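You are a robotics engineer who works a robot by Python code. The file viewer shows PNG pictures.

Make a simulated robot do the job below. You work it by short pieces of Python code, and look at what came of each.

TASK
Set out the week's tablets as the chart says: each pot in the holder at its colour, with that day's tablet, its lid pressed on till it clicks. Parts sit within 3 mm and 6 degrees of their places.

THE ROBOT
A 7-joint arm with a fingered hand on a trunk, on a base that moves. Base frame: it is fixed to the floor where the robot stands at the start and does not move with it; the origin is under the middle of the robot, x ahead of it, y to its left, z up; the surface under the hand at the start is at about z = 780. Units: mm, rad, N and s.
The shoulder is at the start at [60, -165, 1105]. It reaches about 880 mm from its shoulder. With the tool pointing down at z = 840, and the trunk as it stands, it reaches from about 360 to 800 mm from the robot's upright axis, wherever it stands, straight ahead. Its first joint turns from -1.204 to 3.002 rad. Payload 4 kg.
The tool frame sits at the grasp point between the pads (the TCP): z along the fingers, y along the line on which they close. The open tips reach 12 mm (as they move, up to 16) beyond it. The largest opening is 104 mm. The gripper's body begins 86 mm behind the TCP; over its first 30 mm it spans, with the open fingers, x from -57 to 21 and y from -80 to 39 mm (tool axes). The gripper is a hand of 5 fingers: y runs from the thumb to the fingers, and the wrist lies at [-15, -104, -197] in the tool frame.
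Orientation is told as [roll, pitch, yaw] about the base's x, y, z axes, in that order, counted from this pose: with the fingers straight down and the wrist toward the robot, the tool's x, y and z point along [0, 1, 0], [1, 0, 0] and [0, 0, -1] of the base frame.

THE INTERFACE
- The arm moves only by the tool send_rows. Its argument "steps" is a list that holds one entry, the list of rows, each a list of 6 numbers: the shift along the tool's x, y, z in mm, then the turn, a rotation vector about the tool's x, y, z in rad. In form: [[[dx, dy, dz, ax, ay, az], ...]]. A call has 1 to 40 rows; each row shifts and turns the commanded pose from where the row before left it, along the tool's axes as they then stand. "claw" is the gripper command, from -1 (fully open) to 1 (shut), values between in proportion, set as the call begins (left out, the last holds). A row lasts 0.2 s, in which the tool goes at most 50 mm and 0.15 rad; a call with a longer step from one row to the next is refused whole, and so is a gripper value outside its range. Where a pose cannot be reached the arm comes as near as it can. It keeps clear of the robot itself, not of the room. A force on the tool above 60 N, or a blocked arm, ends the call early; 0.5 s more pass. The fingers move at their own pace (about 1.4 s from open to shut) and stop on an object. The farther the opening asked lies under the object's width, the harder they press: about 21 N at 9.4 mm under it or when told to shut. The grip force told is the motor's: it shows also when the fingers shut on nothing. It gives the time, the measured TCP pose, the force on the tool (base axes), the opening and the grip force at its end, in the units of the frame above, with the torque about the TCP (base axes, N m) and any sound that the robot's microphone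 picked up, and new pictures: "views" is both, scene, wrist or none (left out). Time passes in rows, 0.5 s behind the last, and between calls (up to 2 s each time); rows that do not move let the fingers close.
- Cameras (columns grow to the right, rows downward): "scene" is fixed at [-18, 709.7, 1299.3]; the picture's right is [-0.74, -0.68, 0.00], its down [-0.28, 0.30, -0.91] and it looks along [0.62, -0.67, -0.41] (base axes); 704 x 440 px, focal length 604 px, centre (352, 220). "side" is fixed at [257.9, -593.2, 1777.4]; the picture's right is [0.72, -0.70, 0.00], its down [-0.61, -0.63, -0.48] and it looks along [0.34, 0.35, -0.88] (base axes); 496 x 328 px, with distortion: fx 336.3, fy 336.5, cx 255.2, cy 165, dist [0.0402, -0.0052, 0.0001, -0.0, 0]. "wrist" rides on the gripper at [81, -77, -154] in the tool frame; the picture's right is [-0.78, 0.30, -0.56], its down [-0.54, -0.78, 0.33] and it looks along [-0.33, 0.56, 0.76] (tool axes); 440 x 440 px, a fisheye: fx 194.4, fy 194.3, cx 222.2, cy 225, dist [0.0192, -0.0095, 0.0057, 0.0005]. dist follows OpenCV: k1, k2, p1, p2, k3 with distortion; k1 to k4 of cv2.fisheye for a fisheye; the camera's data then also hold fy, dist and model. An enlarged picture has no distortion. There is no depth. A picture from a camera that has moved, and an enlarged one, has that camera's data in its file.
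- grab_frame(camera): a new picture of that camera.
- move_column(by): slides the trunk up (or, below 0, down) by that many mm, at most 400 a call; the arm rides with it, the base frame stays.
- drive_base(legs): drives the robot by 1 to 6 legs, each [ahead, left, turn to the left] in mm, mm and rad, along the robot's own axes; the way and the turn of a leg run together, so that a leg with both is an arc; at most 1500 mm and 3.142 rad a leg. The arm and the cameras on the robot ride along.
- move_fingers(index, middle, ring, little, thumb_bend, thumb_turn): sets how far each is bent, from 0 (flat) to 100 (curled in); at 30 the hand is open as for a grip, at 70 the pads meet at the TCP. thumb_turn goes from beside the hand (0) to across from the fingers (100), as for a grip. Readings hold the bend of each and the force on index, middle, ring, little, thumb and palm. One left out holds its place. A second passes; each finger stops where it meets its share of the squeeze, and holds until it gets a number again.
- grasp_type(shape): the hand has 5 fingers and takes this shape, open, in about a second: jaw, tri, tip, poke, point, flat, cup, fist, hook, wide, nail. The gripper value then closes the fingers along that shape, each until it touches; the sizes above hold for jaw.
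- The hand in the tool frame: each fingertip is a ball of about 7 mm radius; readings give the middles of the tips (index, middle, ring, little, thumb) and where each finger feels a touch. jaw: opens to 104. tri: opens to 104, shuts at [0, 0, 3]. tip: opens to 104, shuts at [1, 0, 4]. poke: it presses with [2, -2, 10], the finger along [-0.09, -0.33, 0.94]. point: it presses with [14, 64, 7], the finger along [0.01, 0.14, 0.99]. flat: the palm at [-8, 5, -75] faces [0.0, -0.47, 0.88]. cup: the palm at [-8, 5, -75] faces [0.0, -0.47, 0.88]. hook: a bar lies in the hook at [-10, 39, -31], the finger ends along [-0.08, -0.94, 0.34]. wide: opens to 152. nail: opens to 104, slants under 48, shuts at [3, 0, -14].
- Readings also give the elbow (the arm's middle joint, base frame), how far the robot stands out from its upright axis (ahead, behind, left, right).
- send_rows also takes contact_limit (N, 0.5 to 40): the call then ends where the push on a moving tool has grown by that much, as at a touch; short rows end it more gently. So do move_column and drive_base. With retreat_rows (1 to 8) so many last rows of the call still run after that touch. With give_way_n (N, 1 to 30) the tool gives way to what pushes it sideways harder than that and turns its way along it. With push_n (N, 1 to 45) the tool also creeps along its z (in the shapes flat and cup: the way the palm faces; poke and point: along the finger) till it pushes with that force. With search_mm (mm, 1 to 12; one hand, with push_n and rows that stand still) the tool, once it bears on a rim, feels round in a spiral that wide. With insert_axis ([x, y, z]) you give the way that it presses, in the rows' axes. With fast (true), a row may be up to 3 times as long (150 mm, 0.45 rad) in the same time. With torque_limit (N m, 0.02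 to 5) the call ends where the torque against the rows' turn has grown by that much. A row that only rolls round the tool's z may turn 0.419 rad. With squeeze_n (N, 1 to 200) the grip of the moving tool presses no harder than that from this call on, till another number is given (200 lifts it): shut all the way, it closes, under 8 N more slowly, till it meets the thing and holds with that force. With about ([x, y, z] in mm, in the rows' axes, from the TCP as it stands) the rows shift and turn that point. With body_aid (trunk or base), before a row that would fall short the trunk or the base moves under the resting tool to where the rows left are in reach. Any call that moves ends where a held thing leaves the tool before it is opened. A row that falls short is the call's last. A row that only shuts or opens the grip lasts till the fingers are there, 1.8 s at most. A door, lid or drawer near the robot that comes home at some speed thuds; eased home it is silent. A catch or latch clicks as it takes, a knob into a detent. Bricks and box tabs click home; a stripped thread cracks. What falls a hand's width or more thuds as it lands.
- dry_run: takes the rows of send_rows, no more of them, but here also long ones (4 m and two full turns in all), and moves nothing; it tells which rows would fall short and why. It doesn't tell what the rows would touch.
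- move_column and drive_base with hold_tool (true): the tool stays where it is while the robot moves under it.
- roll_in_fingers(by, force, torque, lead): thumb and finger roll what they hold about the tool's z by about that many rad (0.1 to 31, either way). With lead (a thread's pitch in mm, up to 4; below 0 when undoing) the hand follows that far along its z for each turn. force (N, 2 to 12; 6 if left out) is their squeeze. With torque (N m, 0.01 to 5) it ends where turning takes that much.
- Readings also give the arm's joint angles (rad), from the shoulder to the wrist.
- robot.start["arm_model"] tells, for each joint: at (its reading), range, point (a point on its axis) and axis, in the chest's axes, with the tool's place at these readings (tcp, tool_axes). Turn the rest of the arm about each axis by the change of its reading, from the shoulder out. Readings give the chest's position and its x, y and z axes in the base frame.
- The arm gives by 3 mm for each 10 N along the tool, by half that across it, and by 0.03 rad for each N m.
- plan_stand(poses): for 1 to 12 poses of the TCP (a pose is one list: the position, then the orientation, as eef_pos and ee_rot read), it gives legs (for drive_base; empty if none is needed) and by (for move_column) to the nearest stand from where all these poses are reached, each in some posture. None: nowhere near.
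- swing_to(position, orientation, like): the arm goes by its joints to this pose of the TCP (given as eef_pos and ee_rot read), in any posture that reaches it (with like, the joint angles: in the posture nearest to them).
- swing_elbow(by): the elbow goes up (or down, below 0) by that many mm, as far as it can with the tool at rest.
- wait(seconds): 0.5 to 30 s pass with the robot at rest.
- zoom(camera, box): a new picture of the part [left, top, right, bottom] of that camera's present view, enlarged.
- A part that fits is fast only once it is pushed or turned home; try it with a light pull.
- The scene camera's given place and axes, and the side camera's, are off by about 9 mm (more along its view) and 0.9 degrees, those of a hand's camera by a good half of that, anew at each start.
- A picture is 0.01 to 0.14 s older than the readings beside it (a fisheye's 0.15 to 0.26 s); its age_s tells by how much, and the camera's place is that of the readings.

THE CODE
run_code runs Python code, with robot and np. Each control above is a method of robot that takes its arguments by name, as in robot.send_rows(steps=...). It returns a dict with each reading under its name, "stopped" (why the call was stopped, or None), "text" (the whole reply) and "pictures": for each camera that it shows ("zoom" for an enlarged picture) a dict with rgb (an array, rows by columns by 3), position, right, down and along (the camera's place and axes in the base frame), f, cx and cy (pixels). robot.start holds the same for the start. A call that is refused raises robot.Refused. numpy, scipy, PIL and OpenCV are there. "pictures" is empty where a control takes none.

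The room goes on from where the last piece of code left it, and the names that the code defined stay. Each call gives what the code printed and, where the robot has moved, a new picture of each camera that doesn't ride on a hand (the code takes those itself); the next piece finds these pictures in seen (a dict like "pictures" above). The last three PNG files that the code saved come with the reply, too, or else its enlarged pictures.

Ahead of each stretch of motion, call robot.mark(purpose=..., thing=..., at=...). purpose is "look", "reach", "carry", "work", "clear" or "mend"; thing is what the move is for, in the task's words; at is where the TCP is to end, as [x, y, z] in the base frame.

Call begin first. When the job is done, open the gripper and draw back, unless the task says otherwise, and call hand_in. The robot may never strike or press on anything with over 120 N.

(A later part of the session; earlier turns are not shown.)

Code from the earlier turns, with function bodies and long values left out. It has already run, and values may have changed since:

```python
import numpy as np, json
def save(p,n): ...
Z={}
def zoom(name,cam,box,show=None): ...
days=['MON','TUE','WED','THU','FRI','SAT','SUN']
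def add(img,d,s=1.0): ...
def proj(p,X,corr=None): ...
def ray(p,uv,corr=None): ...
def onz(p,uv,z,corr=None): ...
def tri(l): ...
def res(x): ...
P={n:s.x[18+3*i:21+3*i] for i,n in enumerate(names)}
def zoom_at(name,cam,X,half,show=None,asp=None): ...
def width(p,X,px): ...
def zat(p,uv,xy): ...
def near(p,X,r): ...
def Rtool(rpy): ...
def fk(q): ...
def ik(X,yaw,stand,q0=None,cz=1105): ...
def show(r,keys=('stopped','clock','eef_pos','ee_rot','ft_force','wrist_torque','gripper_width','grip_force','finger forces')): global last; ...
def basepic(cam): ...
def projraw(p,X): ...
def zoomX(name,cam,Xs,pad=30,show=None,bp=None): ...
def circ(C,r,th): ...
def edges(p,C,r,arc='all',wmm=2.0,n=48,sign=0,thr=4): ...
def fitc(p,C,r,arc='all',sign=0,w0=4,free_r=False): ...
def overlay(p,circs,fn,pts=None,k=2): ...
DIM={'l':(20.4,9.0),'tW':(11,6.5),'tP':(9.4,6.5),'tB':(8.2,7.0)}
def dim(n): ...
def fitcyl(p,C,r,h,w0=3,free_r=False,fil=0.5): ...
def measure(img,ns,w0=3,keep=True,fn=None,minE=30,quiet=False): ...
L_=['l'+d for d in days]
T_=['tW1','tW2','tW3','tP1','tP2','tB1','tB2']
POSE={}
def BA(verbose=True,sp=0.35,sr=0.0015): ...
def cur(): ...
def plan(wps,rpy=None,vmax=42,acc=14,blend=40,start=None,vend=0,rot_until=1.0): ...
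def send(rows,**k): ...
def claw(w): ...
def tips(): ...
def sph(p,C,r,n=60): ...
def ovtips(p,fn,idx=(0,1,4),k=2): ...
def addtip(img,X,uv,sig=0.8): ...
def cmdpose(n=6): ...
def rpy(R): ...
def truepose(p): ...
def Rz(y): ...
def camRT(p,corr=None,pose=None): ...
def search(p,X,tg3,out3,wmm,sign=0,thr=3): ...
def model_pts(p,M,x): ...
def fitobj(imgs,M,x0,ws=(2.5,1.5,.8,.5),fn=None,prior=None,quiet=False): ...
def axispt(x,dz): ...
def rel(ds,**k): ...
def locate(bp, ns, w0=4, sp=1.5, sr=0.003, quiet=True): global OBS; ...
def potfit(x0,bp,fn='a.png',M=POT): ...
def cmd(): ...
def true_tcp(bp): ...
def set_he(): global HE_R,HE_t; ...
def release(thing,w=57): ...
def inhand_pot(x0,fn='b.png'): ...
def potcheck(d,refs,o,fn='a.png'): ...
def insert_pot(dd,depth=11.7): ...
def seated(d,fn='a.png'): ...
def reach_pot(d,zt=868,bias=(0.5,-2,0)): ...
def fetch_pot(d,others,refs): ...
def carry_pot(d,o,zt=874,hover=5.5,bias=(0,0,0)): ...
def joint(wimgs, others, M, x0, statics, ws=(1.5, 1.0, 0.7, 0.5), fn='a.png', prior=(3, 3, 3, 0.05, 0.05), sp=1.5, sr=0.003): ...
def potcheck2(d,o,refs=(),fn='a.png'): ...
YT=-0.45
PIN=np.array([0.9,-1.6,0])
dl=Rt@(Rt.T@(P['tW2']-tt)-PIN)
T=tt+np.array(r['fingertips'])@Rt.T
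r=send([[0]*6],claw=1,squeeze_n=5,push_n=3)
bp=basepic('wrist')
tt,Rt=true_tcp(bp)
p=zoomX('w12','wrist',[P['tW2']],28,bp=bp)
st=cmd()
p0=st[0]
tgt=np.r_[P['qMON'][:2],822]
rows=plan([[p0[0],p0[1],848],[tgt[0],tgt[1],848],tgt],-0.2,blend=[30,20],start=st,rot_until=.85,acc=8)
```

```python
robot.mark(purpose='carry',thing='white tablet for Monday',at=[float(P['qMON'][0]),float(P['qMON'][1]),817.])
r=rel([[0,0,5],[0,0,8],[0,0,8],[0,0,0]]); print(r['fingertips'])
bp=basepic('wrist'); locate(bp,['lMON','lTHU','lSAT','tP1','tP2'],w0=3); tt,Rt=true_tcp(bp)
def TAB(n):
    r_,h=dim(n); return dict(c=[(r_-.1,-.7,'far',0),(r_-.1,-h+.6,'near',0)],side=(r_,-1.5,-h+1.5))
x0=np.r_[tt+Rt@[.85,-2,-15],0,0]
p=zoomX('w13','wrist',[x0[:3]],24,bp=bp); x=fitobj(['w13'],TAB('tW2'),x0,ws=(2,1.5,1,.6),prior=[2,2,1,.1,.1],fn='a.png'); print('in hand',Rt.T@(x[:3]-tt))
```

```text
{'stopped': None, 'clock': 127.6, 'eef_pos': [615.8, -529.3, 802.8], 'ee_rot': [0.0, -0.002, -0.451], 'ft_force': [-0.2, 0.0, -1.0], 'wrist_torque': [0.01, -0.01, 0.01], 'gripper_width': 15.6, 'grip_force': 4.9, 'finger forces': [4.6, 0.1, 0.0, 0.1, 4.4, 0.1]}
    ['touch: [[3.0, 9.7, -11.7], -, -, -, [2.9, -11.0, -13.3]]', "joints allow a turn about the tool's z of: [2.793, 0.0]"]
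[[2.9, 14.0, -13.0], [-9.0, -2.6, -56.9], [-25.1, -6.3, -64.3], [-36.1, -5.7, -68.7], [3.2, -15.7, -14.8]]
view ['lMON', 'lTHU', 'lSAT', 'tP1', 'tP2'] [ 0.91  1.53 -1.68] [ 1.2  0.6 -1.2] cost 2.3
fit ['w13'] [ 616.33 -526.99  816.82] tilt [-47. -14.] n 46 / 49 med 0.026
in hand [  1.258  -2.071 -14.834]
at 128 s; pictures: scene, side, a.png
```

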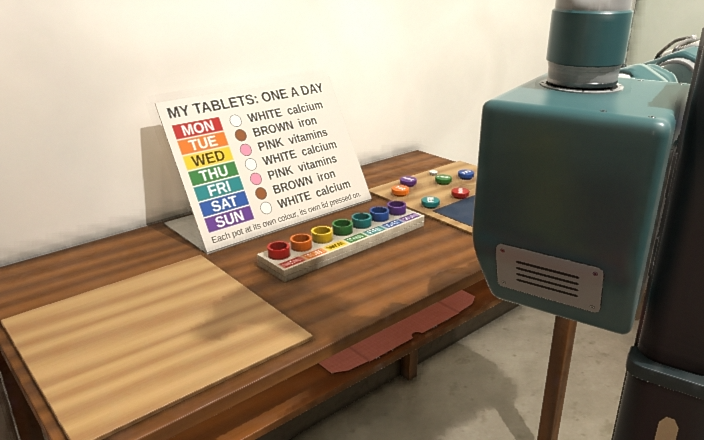

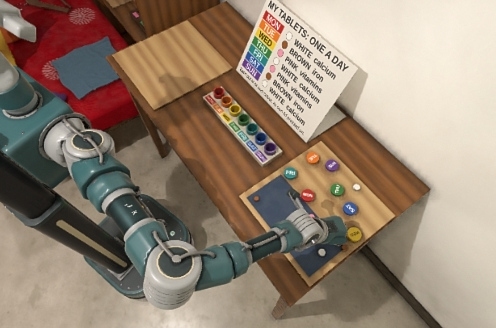

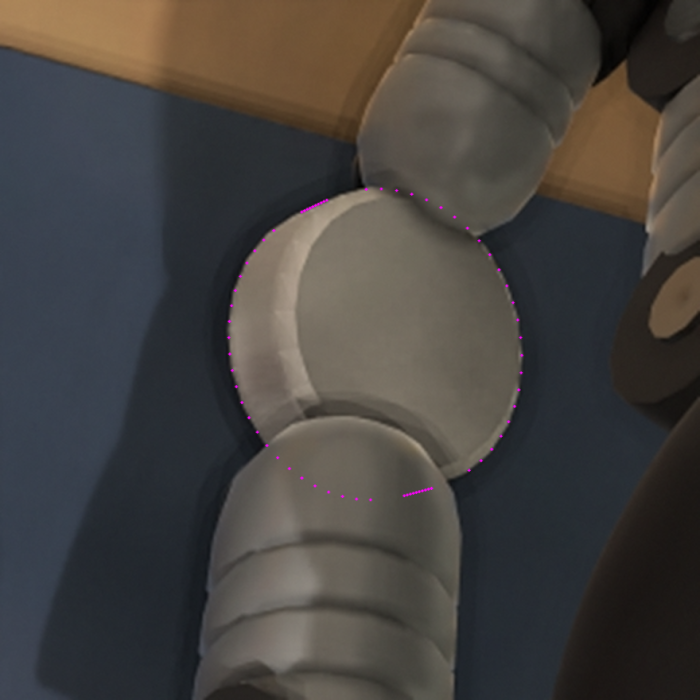

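```python
YD=-0.15
def carry_tab(d,o,zt=836,bias=(-1,-1,0),lift=0,gap=3.0):
    st=cmd(); p0=st[0]; pre=[]
    if lift:
        pre=[[*map(float,st[1].T@[0,0,h]),0,0,0] for h in(5,8)]; p0=p0+[0,0,13]; st=(p0,st[1])
    tgt=np.r_[(P['q'+d]-Rz(YD)@[o[0],o[1],0])[:2],P['q'+d][2]+gap-8.2]+bias
    rows=pre+plan([[p0[0],p0[1],zt],[tgt[0],tgt[1],zt],tgt],YD,blend=[25,16],start=st,rot_until=.85,acc=9)+[[0]*6]
    dr=robot.dry_run(steps=[rows])['text']; print(len(rows),dr.split('\n')[0]); assert dr.startswith('every row is in reach')
    r=send(rows); print('aim',tgt); return r
def tabcheck(d,n,o,fn='a.png'):
    i=days.index(d); refs=['q'+days[j] for j in(i-1,i-2,i-3) if j>=0]
    bp=basepic('wrist'); key=tuple(np.round(bp['position'],1)); POSE[key]=np.zeros(6)
    if len(refs)>1: locate(bp,refs,w0=3)
    tt,Rt=true_tcp(bp); x0=np.r_[tt+Rt@o,0,0]
    k=len(Z); w='w%d'%k; s='s%d'%k; zoomX(w,'wrist',[x0[:3],P['q'+d]],26,bp=bp); zoomX(s,'scene',[x0[:3],P['q'+d]],32)
    if len(refs)<=1:
        xq=fitobj([w],dict(c=[(16.33,0,'near',1),(19.9,0,'near',0)]),np.r_[P['q'+d],0,0],ws=(2.5,1.5,1,.6),prior=[2,2,.01,1e-4,1e-4]); POSE[key]=np.r_[P['q'+d]-xq[:3],0,0,0]
        tt,Rt=true_tcp(bp); x0=np.r_[tt+Rt@o,0,0]
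    x=fitobj([w],TAB(n),x0,ws=(2,1.5,1,.6),prior=[2,2,1,.1,.1],quiet=True)
    x=joint([w],[s],TAB(n),x,[(w,P['q'+d],16.33,(-1.3,1.3),1)],ws=(1.5,1,.6),fn=fn,prior=(2,2,2,.1,.1))
    dd=axispt(x,-dim(n)[1])-P['q'+d]; print('  tablet bottom - pot mouth',dd.round(2)); return x,dd
o=Rt.T@(x[:3]-tt)
carry_tab('MON',o)
x,dd=tabcheck('MON','tW2',o)
```

```text
21 every row is in reach
{'stopped': None, 'clock': 132.6, 'eef_pos': [740.6, 79.6, 815.5], 'ee_rot': [0.001, 0.002, -0.15], 'ft_force': [-0.4, 0.5, -0.3], 'wrist_torque': [0.05, -0.01, -0.02], 'gripper_width': 15.5, 'grip_force': 5.5, 'finger forces': [4.9, 0.0, 0.0, 0.0, 4.7, 0.1]}
    ['touch: [[1.9, 11.0, -12.1], -, -, -, [2.6, -11.0, -11.8]]', "joints allow a turn about the tool's z of: [1.745, -4.014]"]
aim [740.745  79.127 816.681]
fit ['w199'] [739.14  80.47 821.88] tilt [0. 0.] n 32 / 36 med 0.047
joint [739.97  81.82 830.04] tilt [-80. -87.] n 98 / 111 static 17 / 18 med 0.06 view [0.2 1.4 0.6] [-0.3 -0.5  0.2]
  tablet bottom - pot mouth [ 0.65 -0.38  1.7 ]
at 133 s; pictures: scene, side, a.png
```

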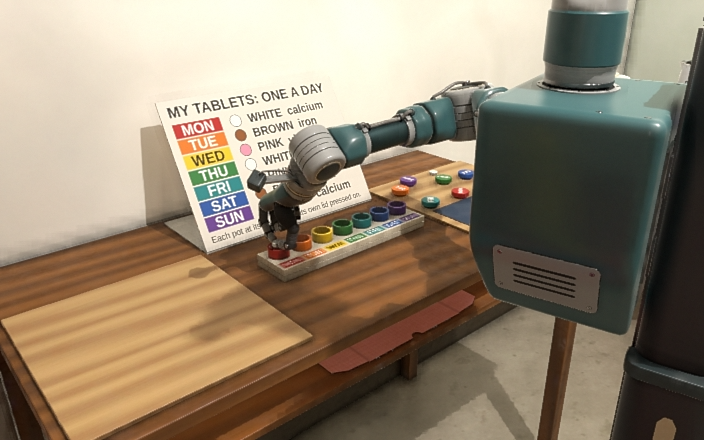

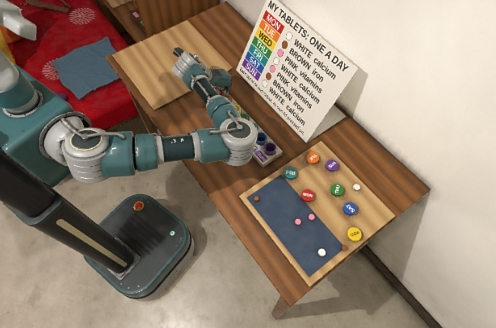

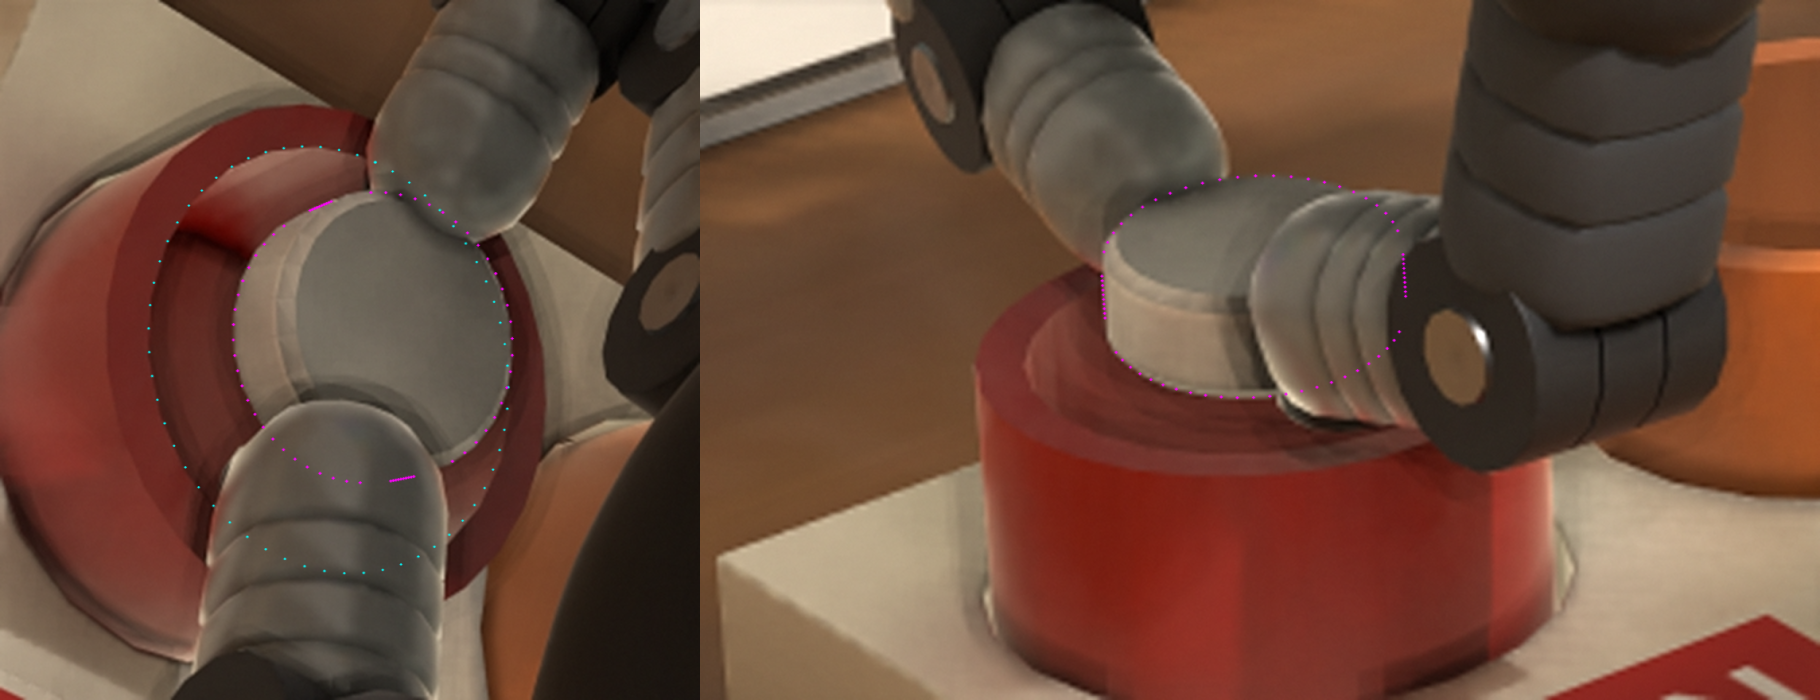

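```python
def drop(d,thing,w=32,fn='a.png'):
    robot.mark(purpose='clear',thing=thing,at=list(last['eef_pos'])); r=send([[0]*6],claw=claw(w))
    zoomX('w%d'%len(Z),'wrist',[P['q'+d],P['q'+d]-[0,0,20]],28,show=fn); return r
r=drop('MON','white tablet for Monday'); print(r['text'])
```

```text
{'stopped': None, 'clock': 134.1, 'eef_pos': [740.6, 79.7, 815.5], 'ee_rot': [0.001, 0.002, -0.15], 'ft_force': [0.8, 0.1, 0.1], 'wrist_torque': [-0.02, 0.03, 0.02], 'gripper_width': 32.1, 'grip_force': 0.1, 'finger forces': [0.0, 0.0, 0.1, 0.1, 0.1, 0.0]}
    ['mean force: [-0.04, -0.02, 0.04]', "joints allow a turn about the tool's z of: [1.745, -4.014]"]
clock: 134.1
eef_pos: [740.6, 79.7, 815.5]
ee_rot: [0.001, 0.002, -0.15]
ft_force: [0.8, 0.1, 0.1]
mean force: [-0.04, -0.02, 0.04]
wrist_torque: [-0.02, 0.03, 0.02]
gripper_width: 32.1
grip_force: 0.1
shape: nail
bend: [69.0, 93.0, 97.0, 97.0, 50.0, 100.0]
finger forces: [0.0, 0.0, 0.1, 0.1, 0.1, 0.0]
fingertips: [[1.7, 24.4, -13.4], [-9.3, -4.5, -46.9], [-25.7, -6.1, -58.0], [-36.3, -9.1, -62.3], [1.9, -23.5, -14.7]]
joint angles: [1.319, 0.721, -1.543, 1.937, 0.7, -1.492, 1.567]
elbow: [550.1, -227.2, 1039.0]
joints allow a turn about the tool's z of: [1.745, -4.014]
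trunk travel left (down, up): [-600.0, 310.0]
robot x, y, heading: [175.6, 94.7, 0.153]
stands out: [619.0, 240.0, 240.0, 441.0]
chest position: [181.0, 94.0, 1104.2]
chest axes: [[0.9888, 0.1489, -0.0027], [-0.1489, 0.9889, 0.0023], [0.003, -0.0019, 1.0]]
at 134 s; pictures: scene, side, a.png
```

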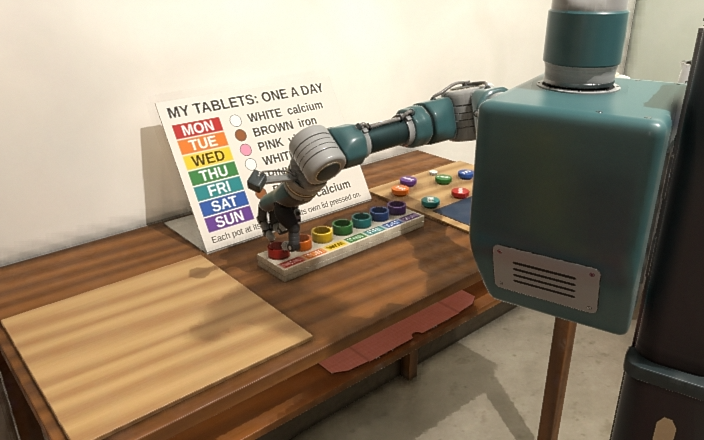

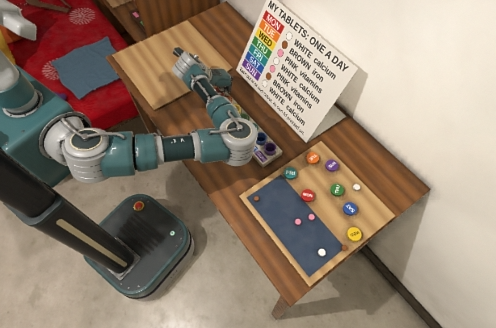

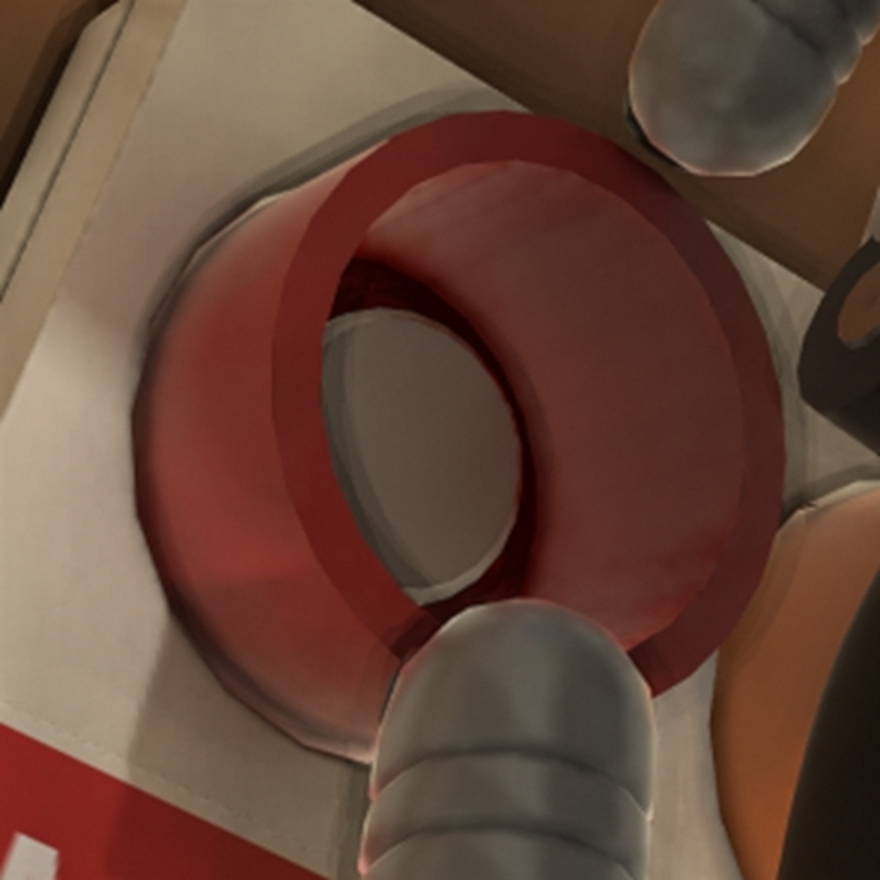

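```python
def inpot(d,n,fn=None):
    p=Z[[k for k in Z if Z[k]['cam']=='wrist'][-1]]; im=[k for k in Z if Z[k] is p][0]
    C,r_,E,e=fitc(p,P['q'+d],16.33,sign=0,w0=1.8); sh=C-P['q'+d]; best=None
    for dx in(-4,0,4):
        for dy in(-4,0,4):
            c,r2,E,e=fitc(p,C+[dx,dy,-20.3-.6],dim(n)[0]-.1,'far',w0=2.5)
            if best is None or len(E)-10*e>best[0]: best=(len(E)-10*e,c,len(E))
    print('tablet in pot off centre',(best[1]-C)[:2].round(1),best[2])
    if fn: overlay(p,[(C,16.33),(best[1],dim(n)[0])],fn)
inpot('MON','tW2','c.png')
COL=dict(W='white',B='brown',P='pink'); DAY=dict(MON='Monday',TUE='Tuesday',WED='Wednesday',THU='Thursday',FRI='Friday',SAT='Saturday',SUN='Sunday')
left=set(T_)-{'tW2'}; lids=set(L_)
def reach_tab(d,n,yaw,zs=790.3,zt=834,bias=(-1,0,0)):
    st=cmd(); p0=st[0]; tgt=np.r_[(P[n]-Rz(yaw)@PIN)[:2],zs-8.2+11]+bias
    rows=plan([[p0[0],p0[1],zt],[tgt[0],tgt[1],zt],tgt],yaw,blend=[14,28],start=st,rot_until=.85,acc=11)+[[0]*6]
    dr=robot.dry_run(steps=[rows])['text']; print(len(rows),dr.split('\n')[0]); assert dr.startswith('every row is in reach')
    robot.mark(purpose='reach',thing='%s tablet for %s'%(COL[n[1]],DAY[d]),at=[float(tgt[0]),float(tgt[1]),zs-8.2])
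    r=send(rows,claw=claw(2*dim(n)[0]+10.5)); print('aim',tgt); assert not r['stopped']
def see_tab(n,fn='a.png'):
    bp=basepic('wrist'); bp['pose']=tuple(np.round(bp['position'],1))
    cand=[m for m in sorted(left|lids) if m!=n and np.linalg.norm(P[m]-P[n])<220]; _,R_=cur(); p0=np.array(last['eef_pos'])
    cand=[m for m in cand if (R_.T@(P[m]-p0))[0]>15 and np.linalg.norm(projraw(bp,P[m])-[222,225])<185]
    locate(bp,[n]+cand[:5],w0=3); tt,Rt=true_tcp(bp)
    im='w%d'%len(Z); zoomX(im,'wrist',[P[n],P[n]+[0,0,12]],30,bp=bp); o=measure(im,[n],1.5,keep=False,fn=fn,minE=20)
    oo=Rt.T@(o[n]-tt); print('true',tt.round(1),(rpy(Rt)*1e3).round(),'tablet in hand',oo.round(1),'tips',last['fingertips'][0],last['fingertips'][4]); return Rt,oo,tt
def pinch_tab(n,Rt,oo,tt,zs=790.3,fn='b.png'):
    dl=Rt@(np.r_[oo[:2]-PIN[:2],0]); h=tt[2]-(zs-8.2)
    r=rel([[dl[0]*.75,dl[1]*.75,-(h-3)*.35],[dl[0]*.25,dl[1]*.25,-(h-3)*.4],[0,0,-(h-3)*.25-1],[0,0,-2],[0,0,-1.5],[0,0,-1.5]],contact_limit=2.5)
    r=send([[0]*6],claw=1,squeeze_n=5,push_n=3)
    bp=basepic('wrist'); tt,Rt=true_tcp(bp); x0=np.r_[tt+Rt@[1,-2,-15],0,0]
    im='w%d'%len(Z); zoomX(im,'wrist',[x0[:3]],24,bp=bp); x=fitobj([im],TAB(n),x0,ws=(2.5,1.5,1,.6),prior=[2,2,.7,.05,.05],fn=fn)
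    o=Rt.T@(x[:3]-tt); print('in hand',o.round(1),r['fingertips'][0],r['fingertips'][4]); return o
PIN=np.array([1.2,-1.4,0])
reach_tab('TUE','tB1',-0.25)
Rt,oo,tt=see_tab('tB1')
assert abs(oo[0]-PIN[0])<4 and abs(oo[1]-PIN[1])<4
o=pinch_tab('tB1',Rt,oo,tt)
```

```text
tablet in pot off centre [ 1.  -1.2] 24
16 every row is in reach
{'stopped': None, 'clock': 137.5, 'eef_pos': [551.8, -309.6, 791.0], 'ee_rot': [0.001, -0.003, -0.249], 'ft_force': [0.5, 0.1, -0.3], 'wrist_torque': [0.05, 0.02, 0.02], 'gripper_width': 27.0, 'grip_force': 0.1, 'finger forces': [0.1, 0.0, 0.0, 0.0, 0.0, 0.0]}
    ["joints allow a turn about the tool's z of: [2.094, -0.349]"]
aim [ 552.203 -308.227  793.1  ]
view ['tB1', 'lFRI'] [0.   0.41 0.34] [ 0.1 -0.6 -0.1] cost 0.1
w204 tB1 [ 0.02 -0.04] 8.19 47 0.05 
true [ 553.  -309.5  793.5] [  -0.   -2. -250.] tablet in hand [ 2.5 -1.5 -3.7] tips [2.5, 20.8, -14.3] [1.7, -21.0, -14.5]
{'stopped': "stopped in row 5: the force on the tool changed by as much as was asked; the commanded pose now lies on the row's line, as far along as the tool got", 'clock': 139.0, 'eef_pos': [552.8, -308.2, 782.8], 'ee_rot': [0.001, -0.005, -0.249], 'ft_force': [0.9, 0.1, 1.7], 'wrist_torque': [0.02, -0.06, -0.03], 'gripper_width': 26.4, 'grip_force': 0.1, 'finger forces': [2.1, 0.0, 0.0, 0.0, 0.1, 0.0]}
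    ['touch: [[5.6, 15.7, -6.7], -, -, -, -]', "joints allow a turn about the tool's z of: [2.094, -0.349]"]
{'stopped': None, 'clock': 140.5, 'eef_pos': [552.7, -308.2, 782.5], 'ee_rot': [0.001, -0.005, -0.249], 'ft_force': [0.4, -0.4, 3.2], 'wrist_torque': [0.03, -0.06, -0.01], 'gripper_width': 11.6, 'grip_force': 5.5, 'finger forces': [7.5, 0.0, 0.1, 0.0, 4.9, 0.0]}
    ['touch: [[4.4, 10.3, -11.1], -, -, -, [2.9, -9.1, -15.6]]', "joints allow a turn about the tool's z of: [2.094, -0.349]"]
fit ['w205'] [ 549.18 -304.91  802.29] tilt [-94. -43.] n 42 / 47 med 0.055
in hand [  2.3  -4.1 -19. ] [4.1, 12.5, -13.9] [2.3, -15.5, -15.1]
at 141 s; pictures: scene, side, c.png, a.png, b.png
```

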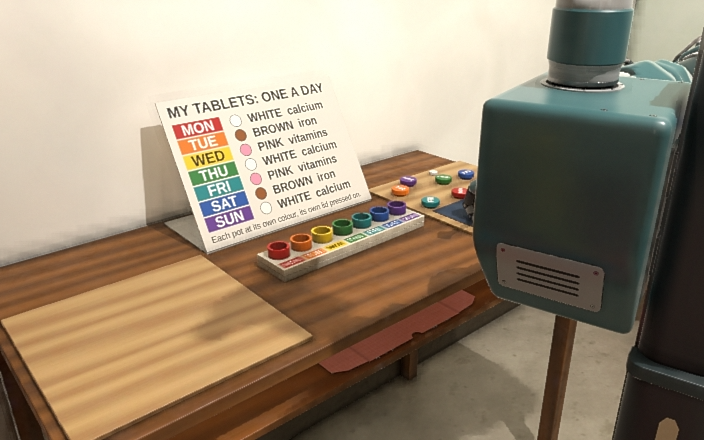

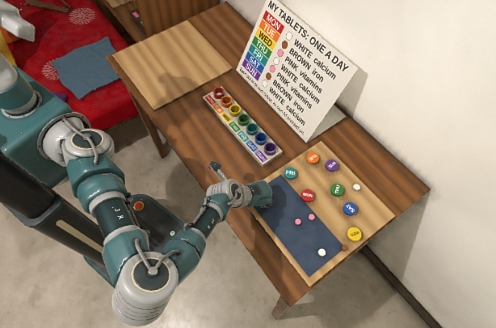

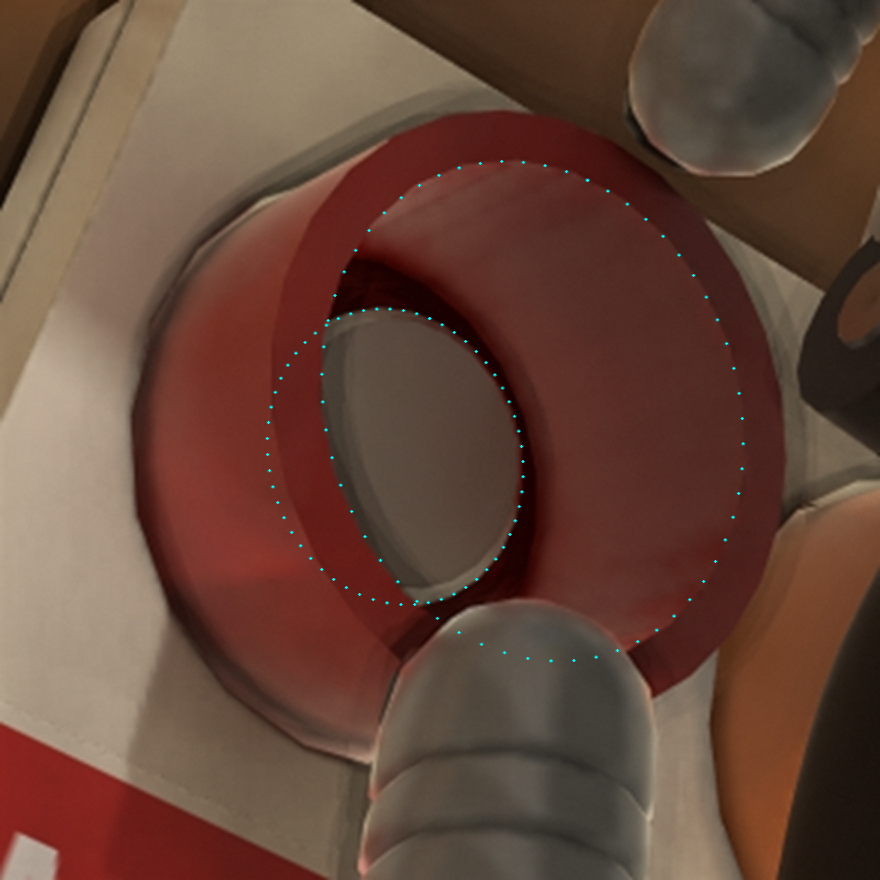

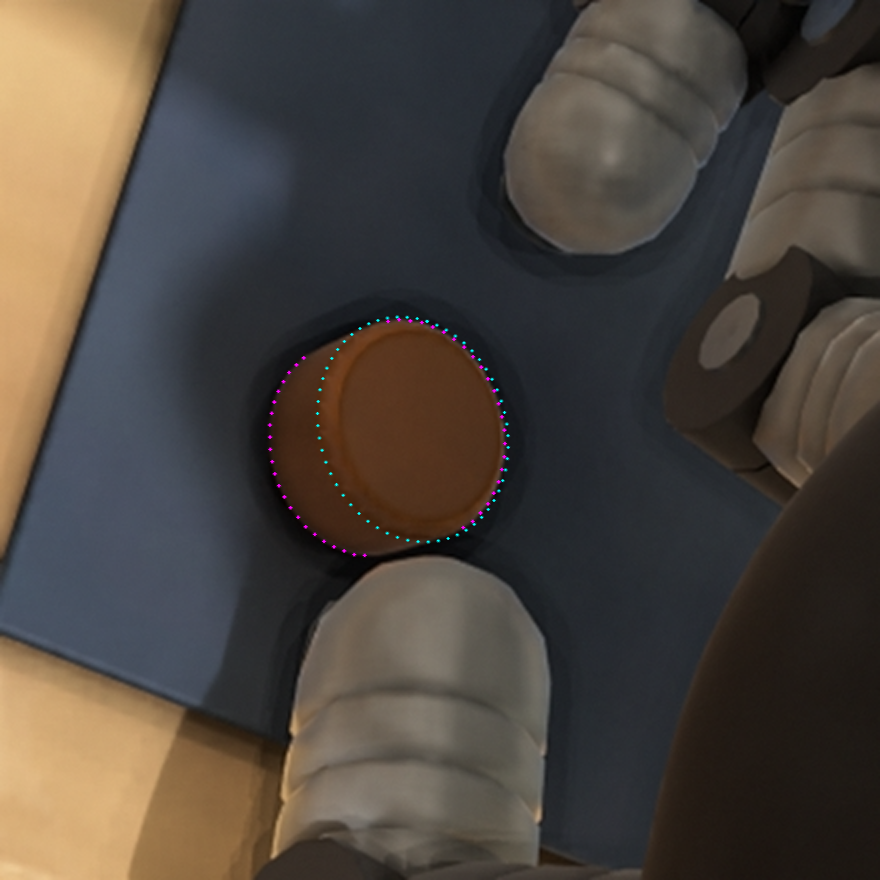

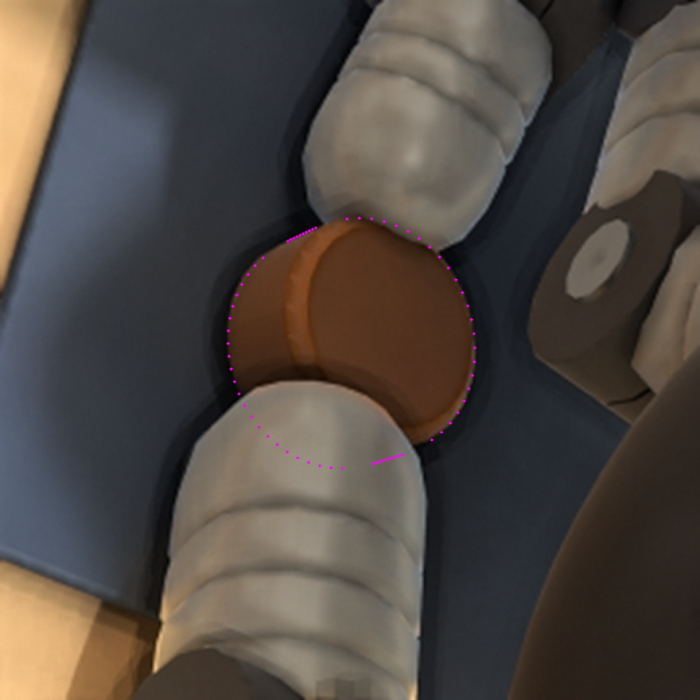

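```python
DIM['tB']=(8.25,7.0)
def inhand_tab(n,fn='b.png'):
    bp=basepic('wrist'); tt,Rt=true_tcp(bp); x0=np.r_[tt+Rt@[1,-2,-8.3-dim(n)[1]],0,0]
    im='w%d'%len(Z); zoomX(im,'wrist',[x0[:3]],24,bp=bp); x=fitobj([im],TAB(n),x0,ws=(2.5,1.5,1,.6),prior=[2,2,.05,.05,.05],fn=fn)
    o=Rt.T@(x[:3]-tt); print('in hand',o.round(1)); return o
def pinch_tab(n,Rt,oo,tt,zs=790.3,fn='b.png'):
    dl=Rt@(np.r_[oo[:2]-PIN[:2],0]); h=tt[2]-(zs-8.2)
    r=rel([[dl[0]*.75,dl[1]*.75,-(h-3)*.35],[dl[0]*.25,dl[1]*.25,-(h-3)*.4],[0,0,-(h-3)*.25-1],[0,0,-2],[0,0,-1.5],[0,0,-1.5]],contact_limit=2.5)
    r=send([[0]*6],claw=1,squeeze_n=5,push_n=3); return inhand_tab(n,fn)
def bring_tab(d,n,o):
    robot.mark(purpose='carry',thing='%s tablet for %s'%(COL[n[1]],DAY[d]),at=[float(P['q'+d][0]),float(P['q'+d][1]),817.])
    r=carry_tab(d,o,lift=1,bias=(-1.5,-.7,.5)); assert not r['stopped']; left.discard(n)
    return tabcheck(d,n,o)
o=inhand_tab('tB1')
x,dd=bring_tab('TUE','tB1',o)
```

```text
fit ['w206'] [ 550.57 -307.3   798.61] tilt [-100.  -48.] n 41 / 47 med 0.046
in hand [  0.3  -2.2 -15.3]
18 every row is in reach
{'stopped': None, 'clock': 144.3, 'eef_pos': [733.9, 30.5, 818.0], 'ee_rot': [0.002, -0.002, -0.154], 'ft_force': [0.3, -0.3, 0.4], 'wrist_torque': [-0.02, 0.02, 0.0], 'gripper_width': 11.6, 'grip_force': 4.4, 'finger forces': [5.1, 0.0, 0.1, 0.1, 5.0, 0.0]}
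    ['touch: [[1.8, 7.6, -13.9], -, -, -, [2.6, -9.0, -14.9]]', "joints allow a turn about the tool's z of: [1.745, -4.014]"]
aim [733.979  31.179 817.193]
fit ['w207'] [733.15  32.24 821.89] tilt [0. 0.] n 32 / 37 med 0.058
joint [733.76  30.07 831.86] tilt [-85. -73.] n 94 / 110 static 19 / 21 med 0.076 view [-0.4  0.9  1.6] [ 0.2 -0.   0. ]
  tablet bottom - pot mouth [ 0.94 -3.04  3.01]
at 144 s; pictures: scene, side, b.png, a.png
```

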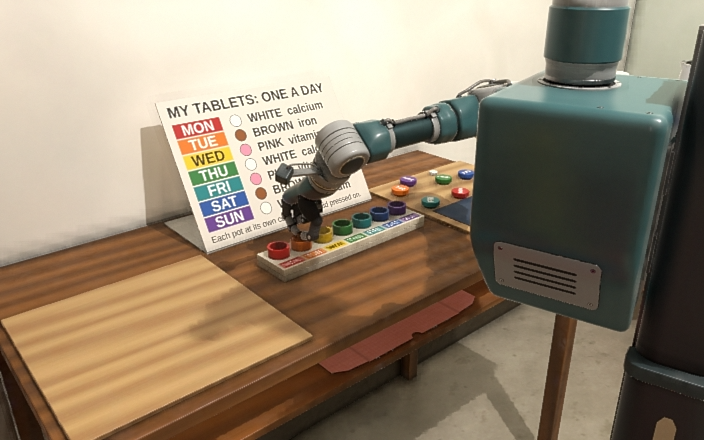

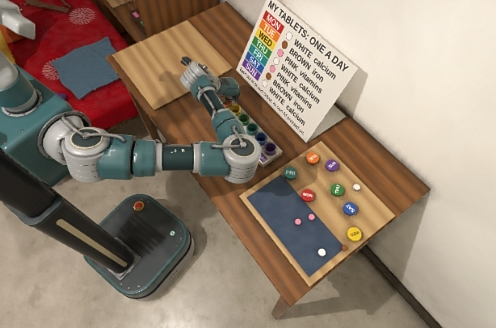

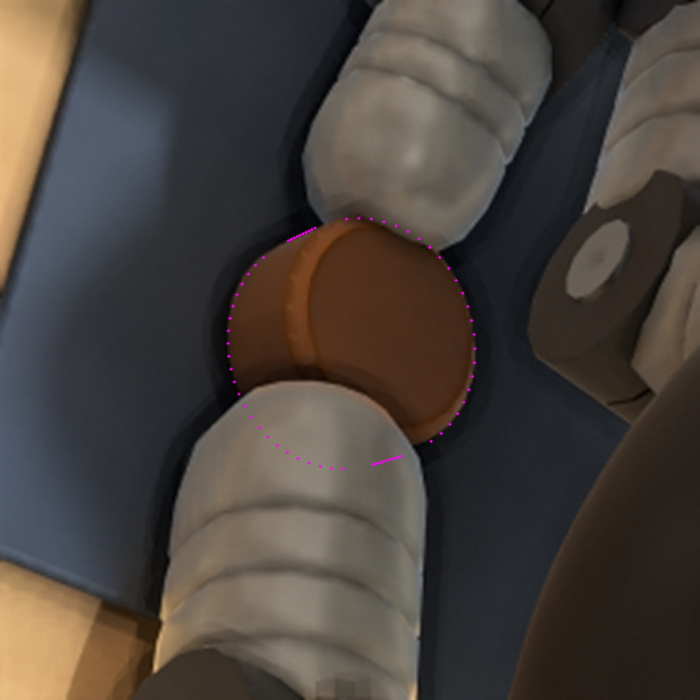

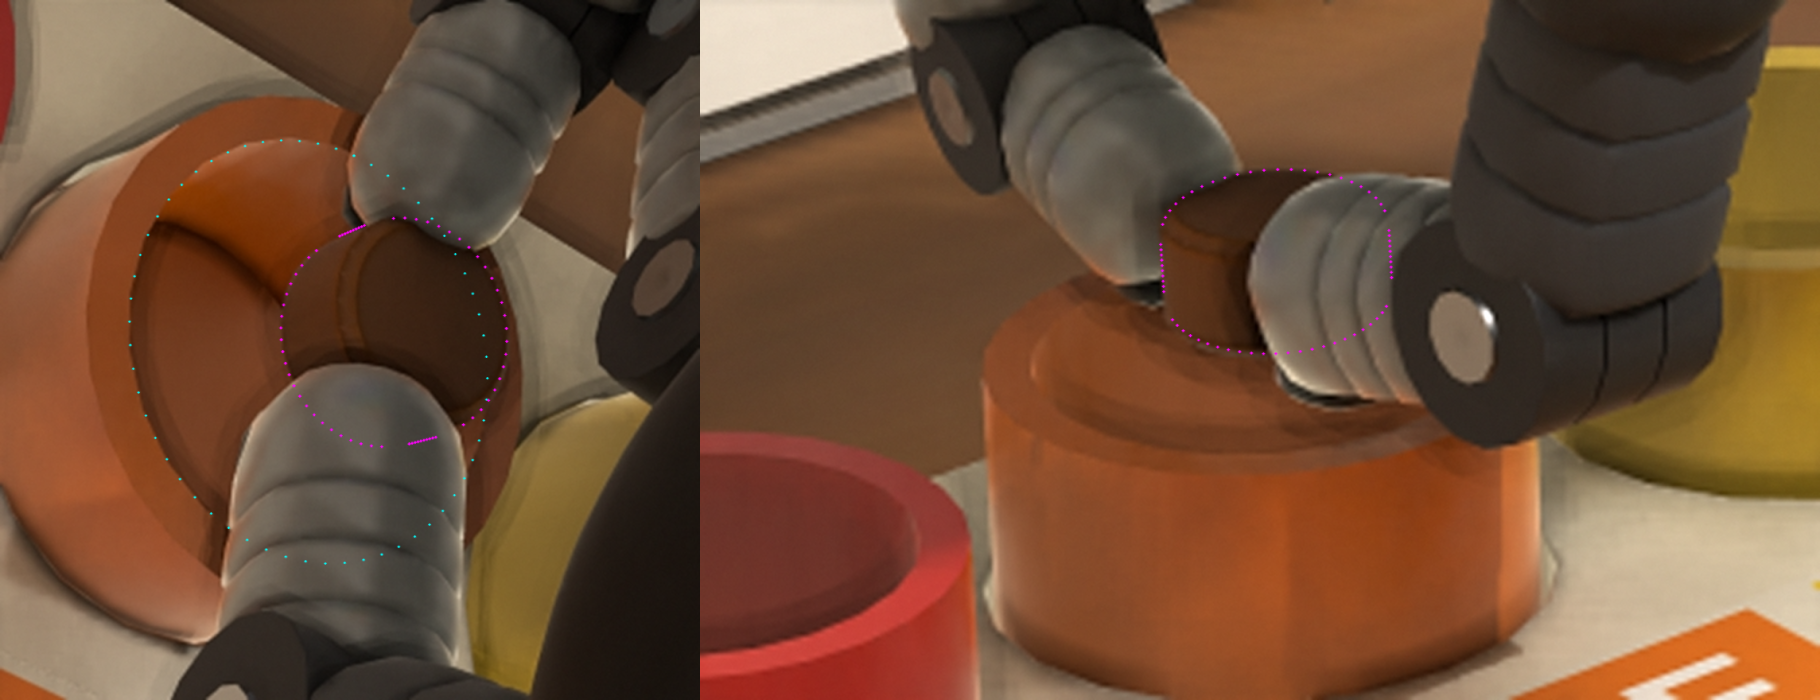

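```python
def put_tab(d,n,dd,fn='c.png',w=31):
    if np.hypot(*dd[:2])>1.2 or dd[2]>3.2:
        rel([[-dd[0],-dd[1],-max(dd[2]-1.8,0)]])
    drop(d,'%s tablet for %s'%(COL[n[1]],DAY[d]),w,None); inpot(d,n,fn)
put_tab('TUE','tB1',dd)
```

```text
{'stopped': None, 'clock': 144.8, 'eef_pos': [734.1, 33.4, 814.9], 'ee_rot': [0.002, -0.002, -0.154], 'ft_force': [0.0, -0.1, -0.9], 'wrist_torque': [0.0, -0.02, -0.01], 'gripper_width': 11.6, 'grip_force': 5.4, 'finger forces': [5.2, 0.0, 0.0, 0.0, 5.0, 0.0]}
    ['touch: [[2.2, 7.5, -14.1], -, -, -, [1.8, -7.8, -15.3]]', "joints allow a turn about the tool's z of: [1.745, -4.014]"]
{'stopped': None, 'clock': 146.3, 'eef_pos': [734.1, 33.2, 814.9], 'ee_rot': [0.002, -0.002, -0.154], 'ft_force': [0.0, -0.1, -1.0], 'wrist_torque': [-0.01, 0.03, 0.02], 'gripper_width': 31.1, 'grip_force': 0.1, 'finger forces': [0.1, 0.1, 0.0, 0.0, 0.0, 0.0]}
    ['mean force: [0.04, -0.08, 0.09]', "joints allow a turn about the tool's z of: [1.745, -4.014]"]
tablet in pot off centre [1.5 2.5] 19
at 146 s; pictures: scene, side, c.png
```

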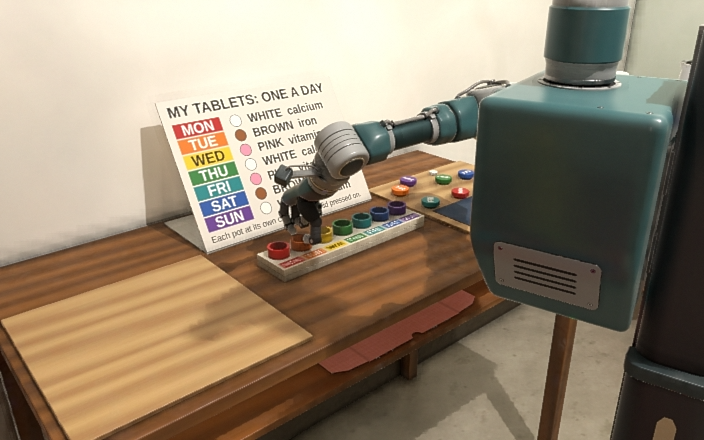

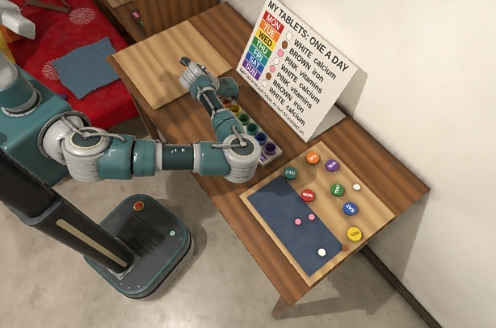

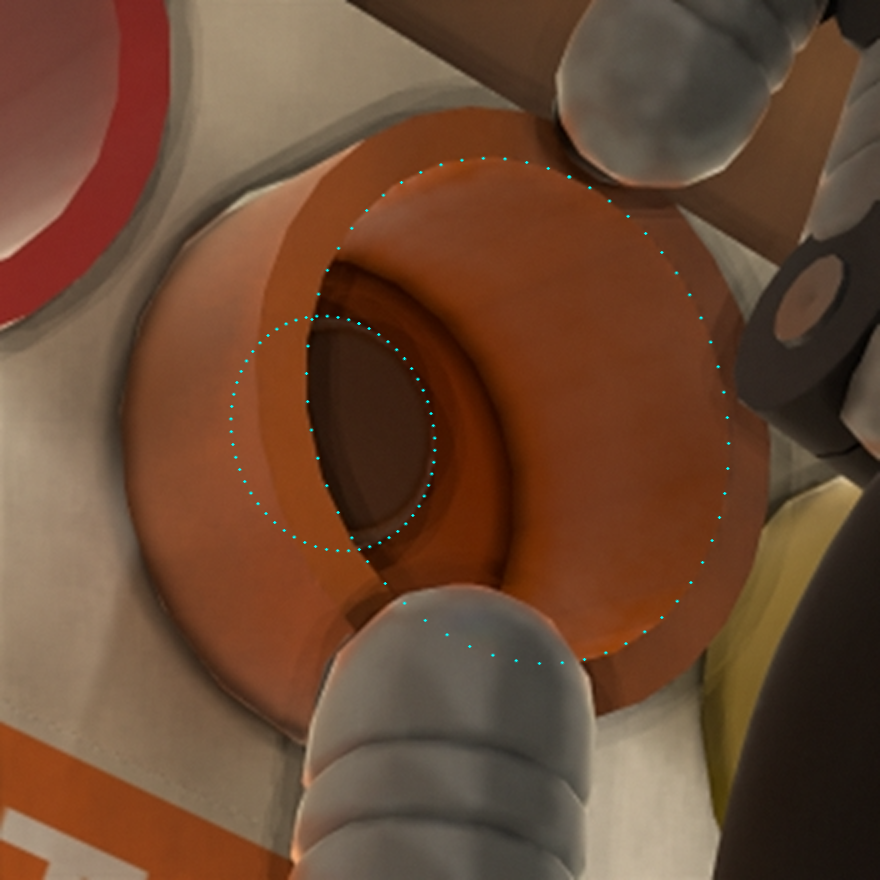

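```python
PIN=np.array([1.8,-1.5,0])
def fetch_tab(d,n,yaw,zs=790.3):
    reach_tab(d,n,yaw,zs)
    Rt,oo,tt=see_tab(n,'c.png')
    assert abs(oo[0]-PIN[0])<4.5 and abs(oo[1]-PIN[1])<4.5
    o=pinch_tab(n,Rt,oo,tt,zs)
    assert 2*dim(n)[0]-8<last['gripper_width']<2*dim(n)[0]+1 and abs(o[0]-1.5)<3.5
    return bring_tab(d,n,o)
x,dd=fetch_tab('WED','tP1',-0.95)
```

```text
18 every row is in reach
{'stopped': None, 'clock': 150.3, 'eef_pos': [587.5, -451.0, 793.3], 'ee_rot': [0.003, 0.001, -0.947], 'ft_force': [-0.1, -0.6, 0.3], 'wrist_torque': [0.01, 0.01, -0.03], 'gripper_width': 28.5, 'grip_force': 0.0, 'finger forces': [0.0, 0.1, 0.0, 0.0, 0.0, 0.0]}
    ["joints allow a turn about the tool's z of: [2.094, -0.524]"]
aim [ 588.647 -450.649  793.1  ]
view ['tP1', 'lMON', 'lTHU', 'tP2'] [ 0.79  0.21 -2.52] [0.9 0.2 0.8] cost 1.8
w215 tP1 [-0.21 -0.09] 9.02 47 0.03 
true [ 589.5 -451.8  792.4] [   3.    3. -947.] tablet in hand [ 2.4 -2.4 -4.5] tips [1.7, 21.0, -13.8] [2.3, -22.2, -15.7]
{'stopped': "stopped in row 6: the force on the tool changed by as much as was asked; the commanded pose now lies on the row's line, as far along as the tool got", 'clock': 152.1, 'eef_pos': [587.7, -451.1, 784.4], 'ee_rot': [0.003, 0.001, -0.947], 'ft_force': [-0.4, -0.2, 0.9], 'wrist_torque': [-0.01, -0.01, 0.02], 'gripper_width': 28.6, 'grip_force': 0.0, 'finger forces': [0.9, 0.0, 0.1, 0.0, 0.1, 0.1]}
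    ['touch: [[5.4, 16.5, -7.4], -, -, -, -]', "joints allow a turn about the tool's z of: [2.094, -0.524]"]
{'stopped': None, 'clock': 153.8, 'eef_pos': [587.8, -449.6, 783.4], 'ee_rot': [0.003, -0.001, -0.947], 'ft_force': [-0.6, 0.3, 3.9], 'wrist_torque': [0.03, -0.04, -0.03], 'gripper_width': 12.6, 'grip_force': 5.2, 'finger forces': [8.4, 0.0, 0.0, 0.0, 6.2, 0.0]}
    ['touch: [[4.7, 10.3, -10.6], -, -, -, [3.0, -10.4, -14.2]]', "joints allow a turn about the tool's z of: [2.094, -0.524]"]
fit ['w216'] [ 590.3  -446.39  797.91] tilt [-86.  24.] n 45 / 49 med 0.05
in hand [  2.8  -2.5 -14.8]
19 every row is in reach
{'stopped': None, 'clock': 157.8, 'eef_pos': [728.9, -22.4, 815.9], 'ee_rot': [-0.001, -0.002, -0.15], 'ft_force': [-0.6, -0.1, 0.2], 'wrist_torque': [0.01, 0.0, 0.01], 'gripper_width': 12.4, 'grip_force': 5.1, 'finger forces': [5.9, 0.0, 0.0, 0.0, 5.7, 0.1]}
    ['touch: [[3.0, 8.2, -11.3], -, -, -, [1.2, -9.9, -13.2]]', "joints allow a turn about the tool's z of: [1.745, -4.014]"]
aim [729.482 -21.731 817.167]
view ['qTUE', 'qMON'] [-0.24  0.5   2.65] [ 0.6 -0.5 -0.4] cost 2.5
joint [729.2  -18.87 831.3 ] tilt [-191. -105.] n 80 / 96 static 22 / 23 med 0.1 view [0.1 0.7 2.7] [-0.2 -0.8  0.2]
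  tablet bottom - pot mouth [ 0.99 -2.23  3.09]
at 158 s; pictures: scene, side, c.png, b.png, a.png
```

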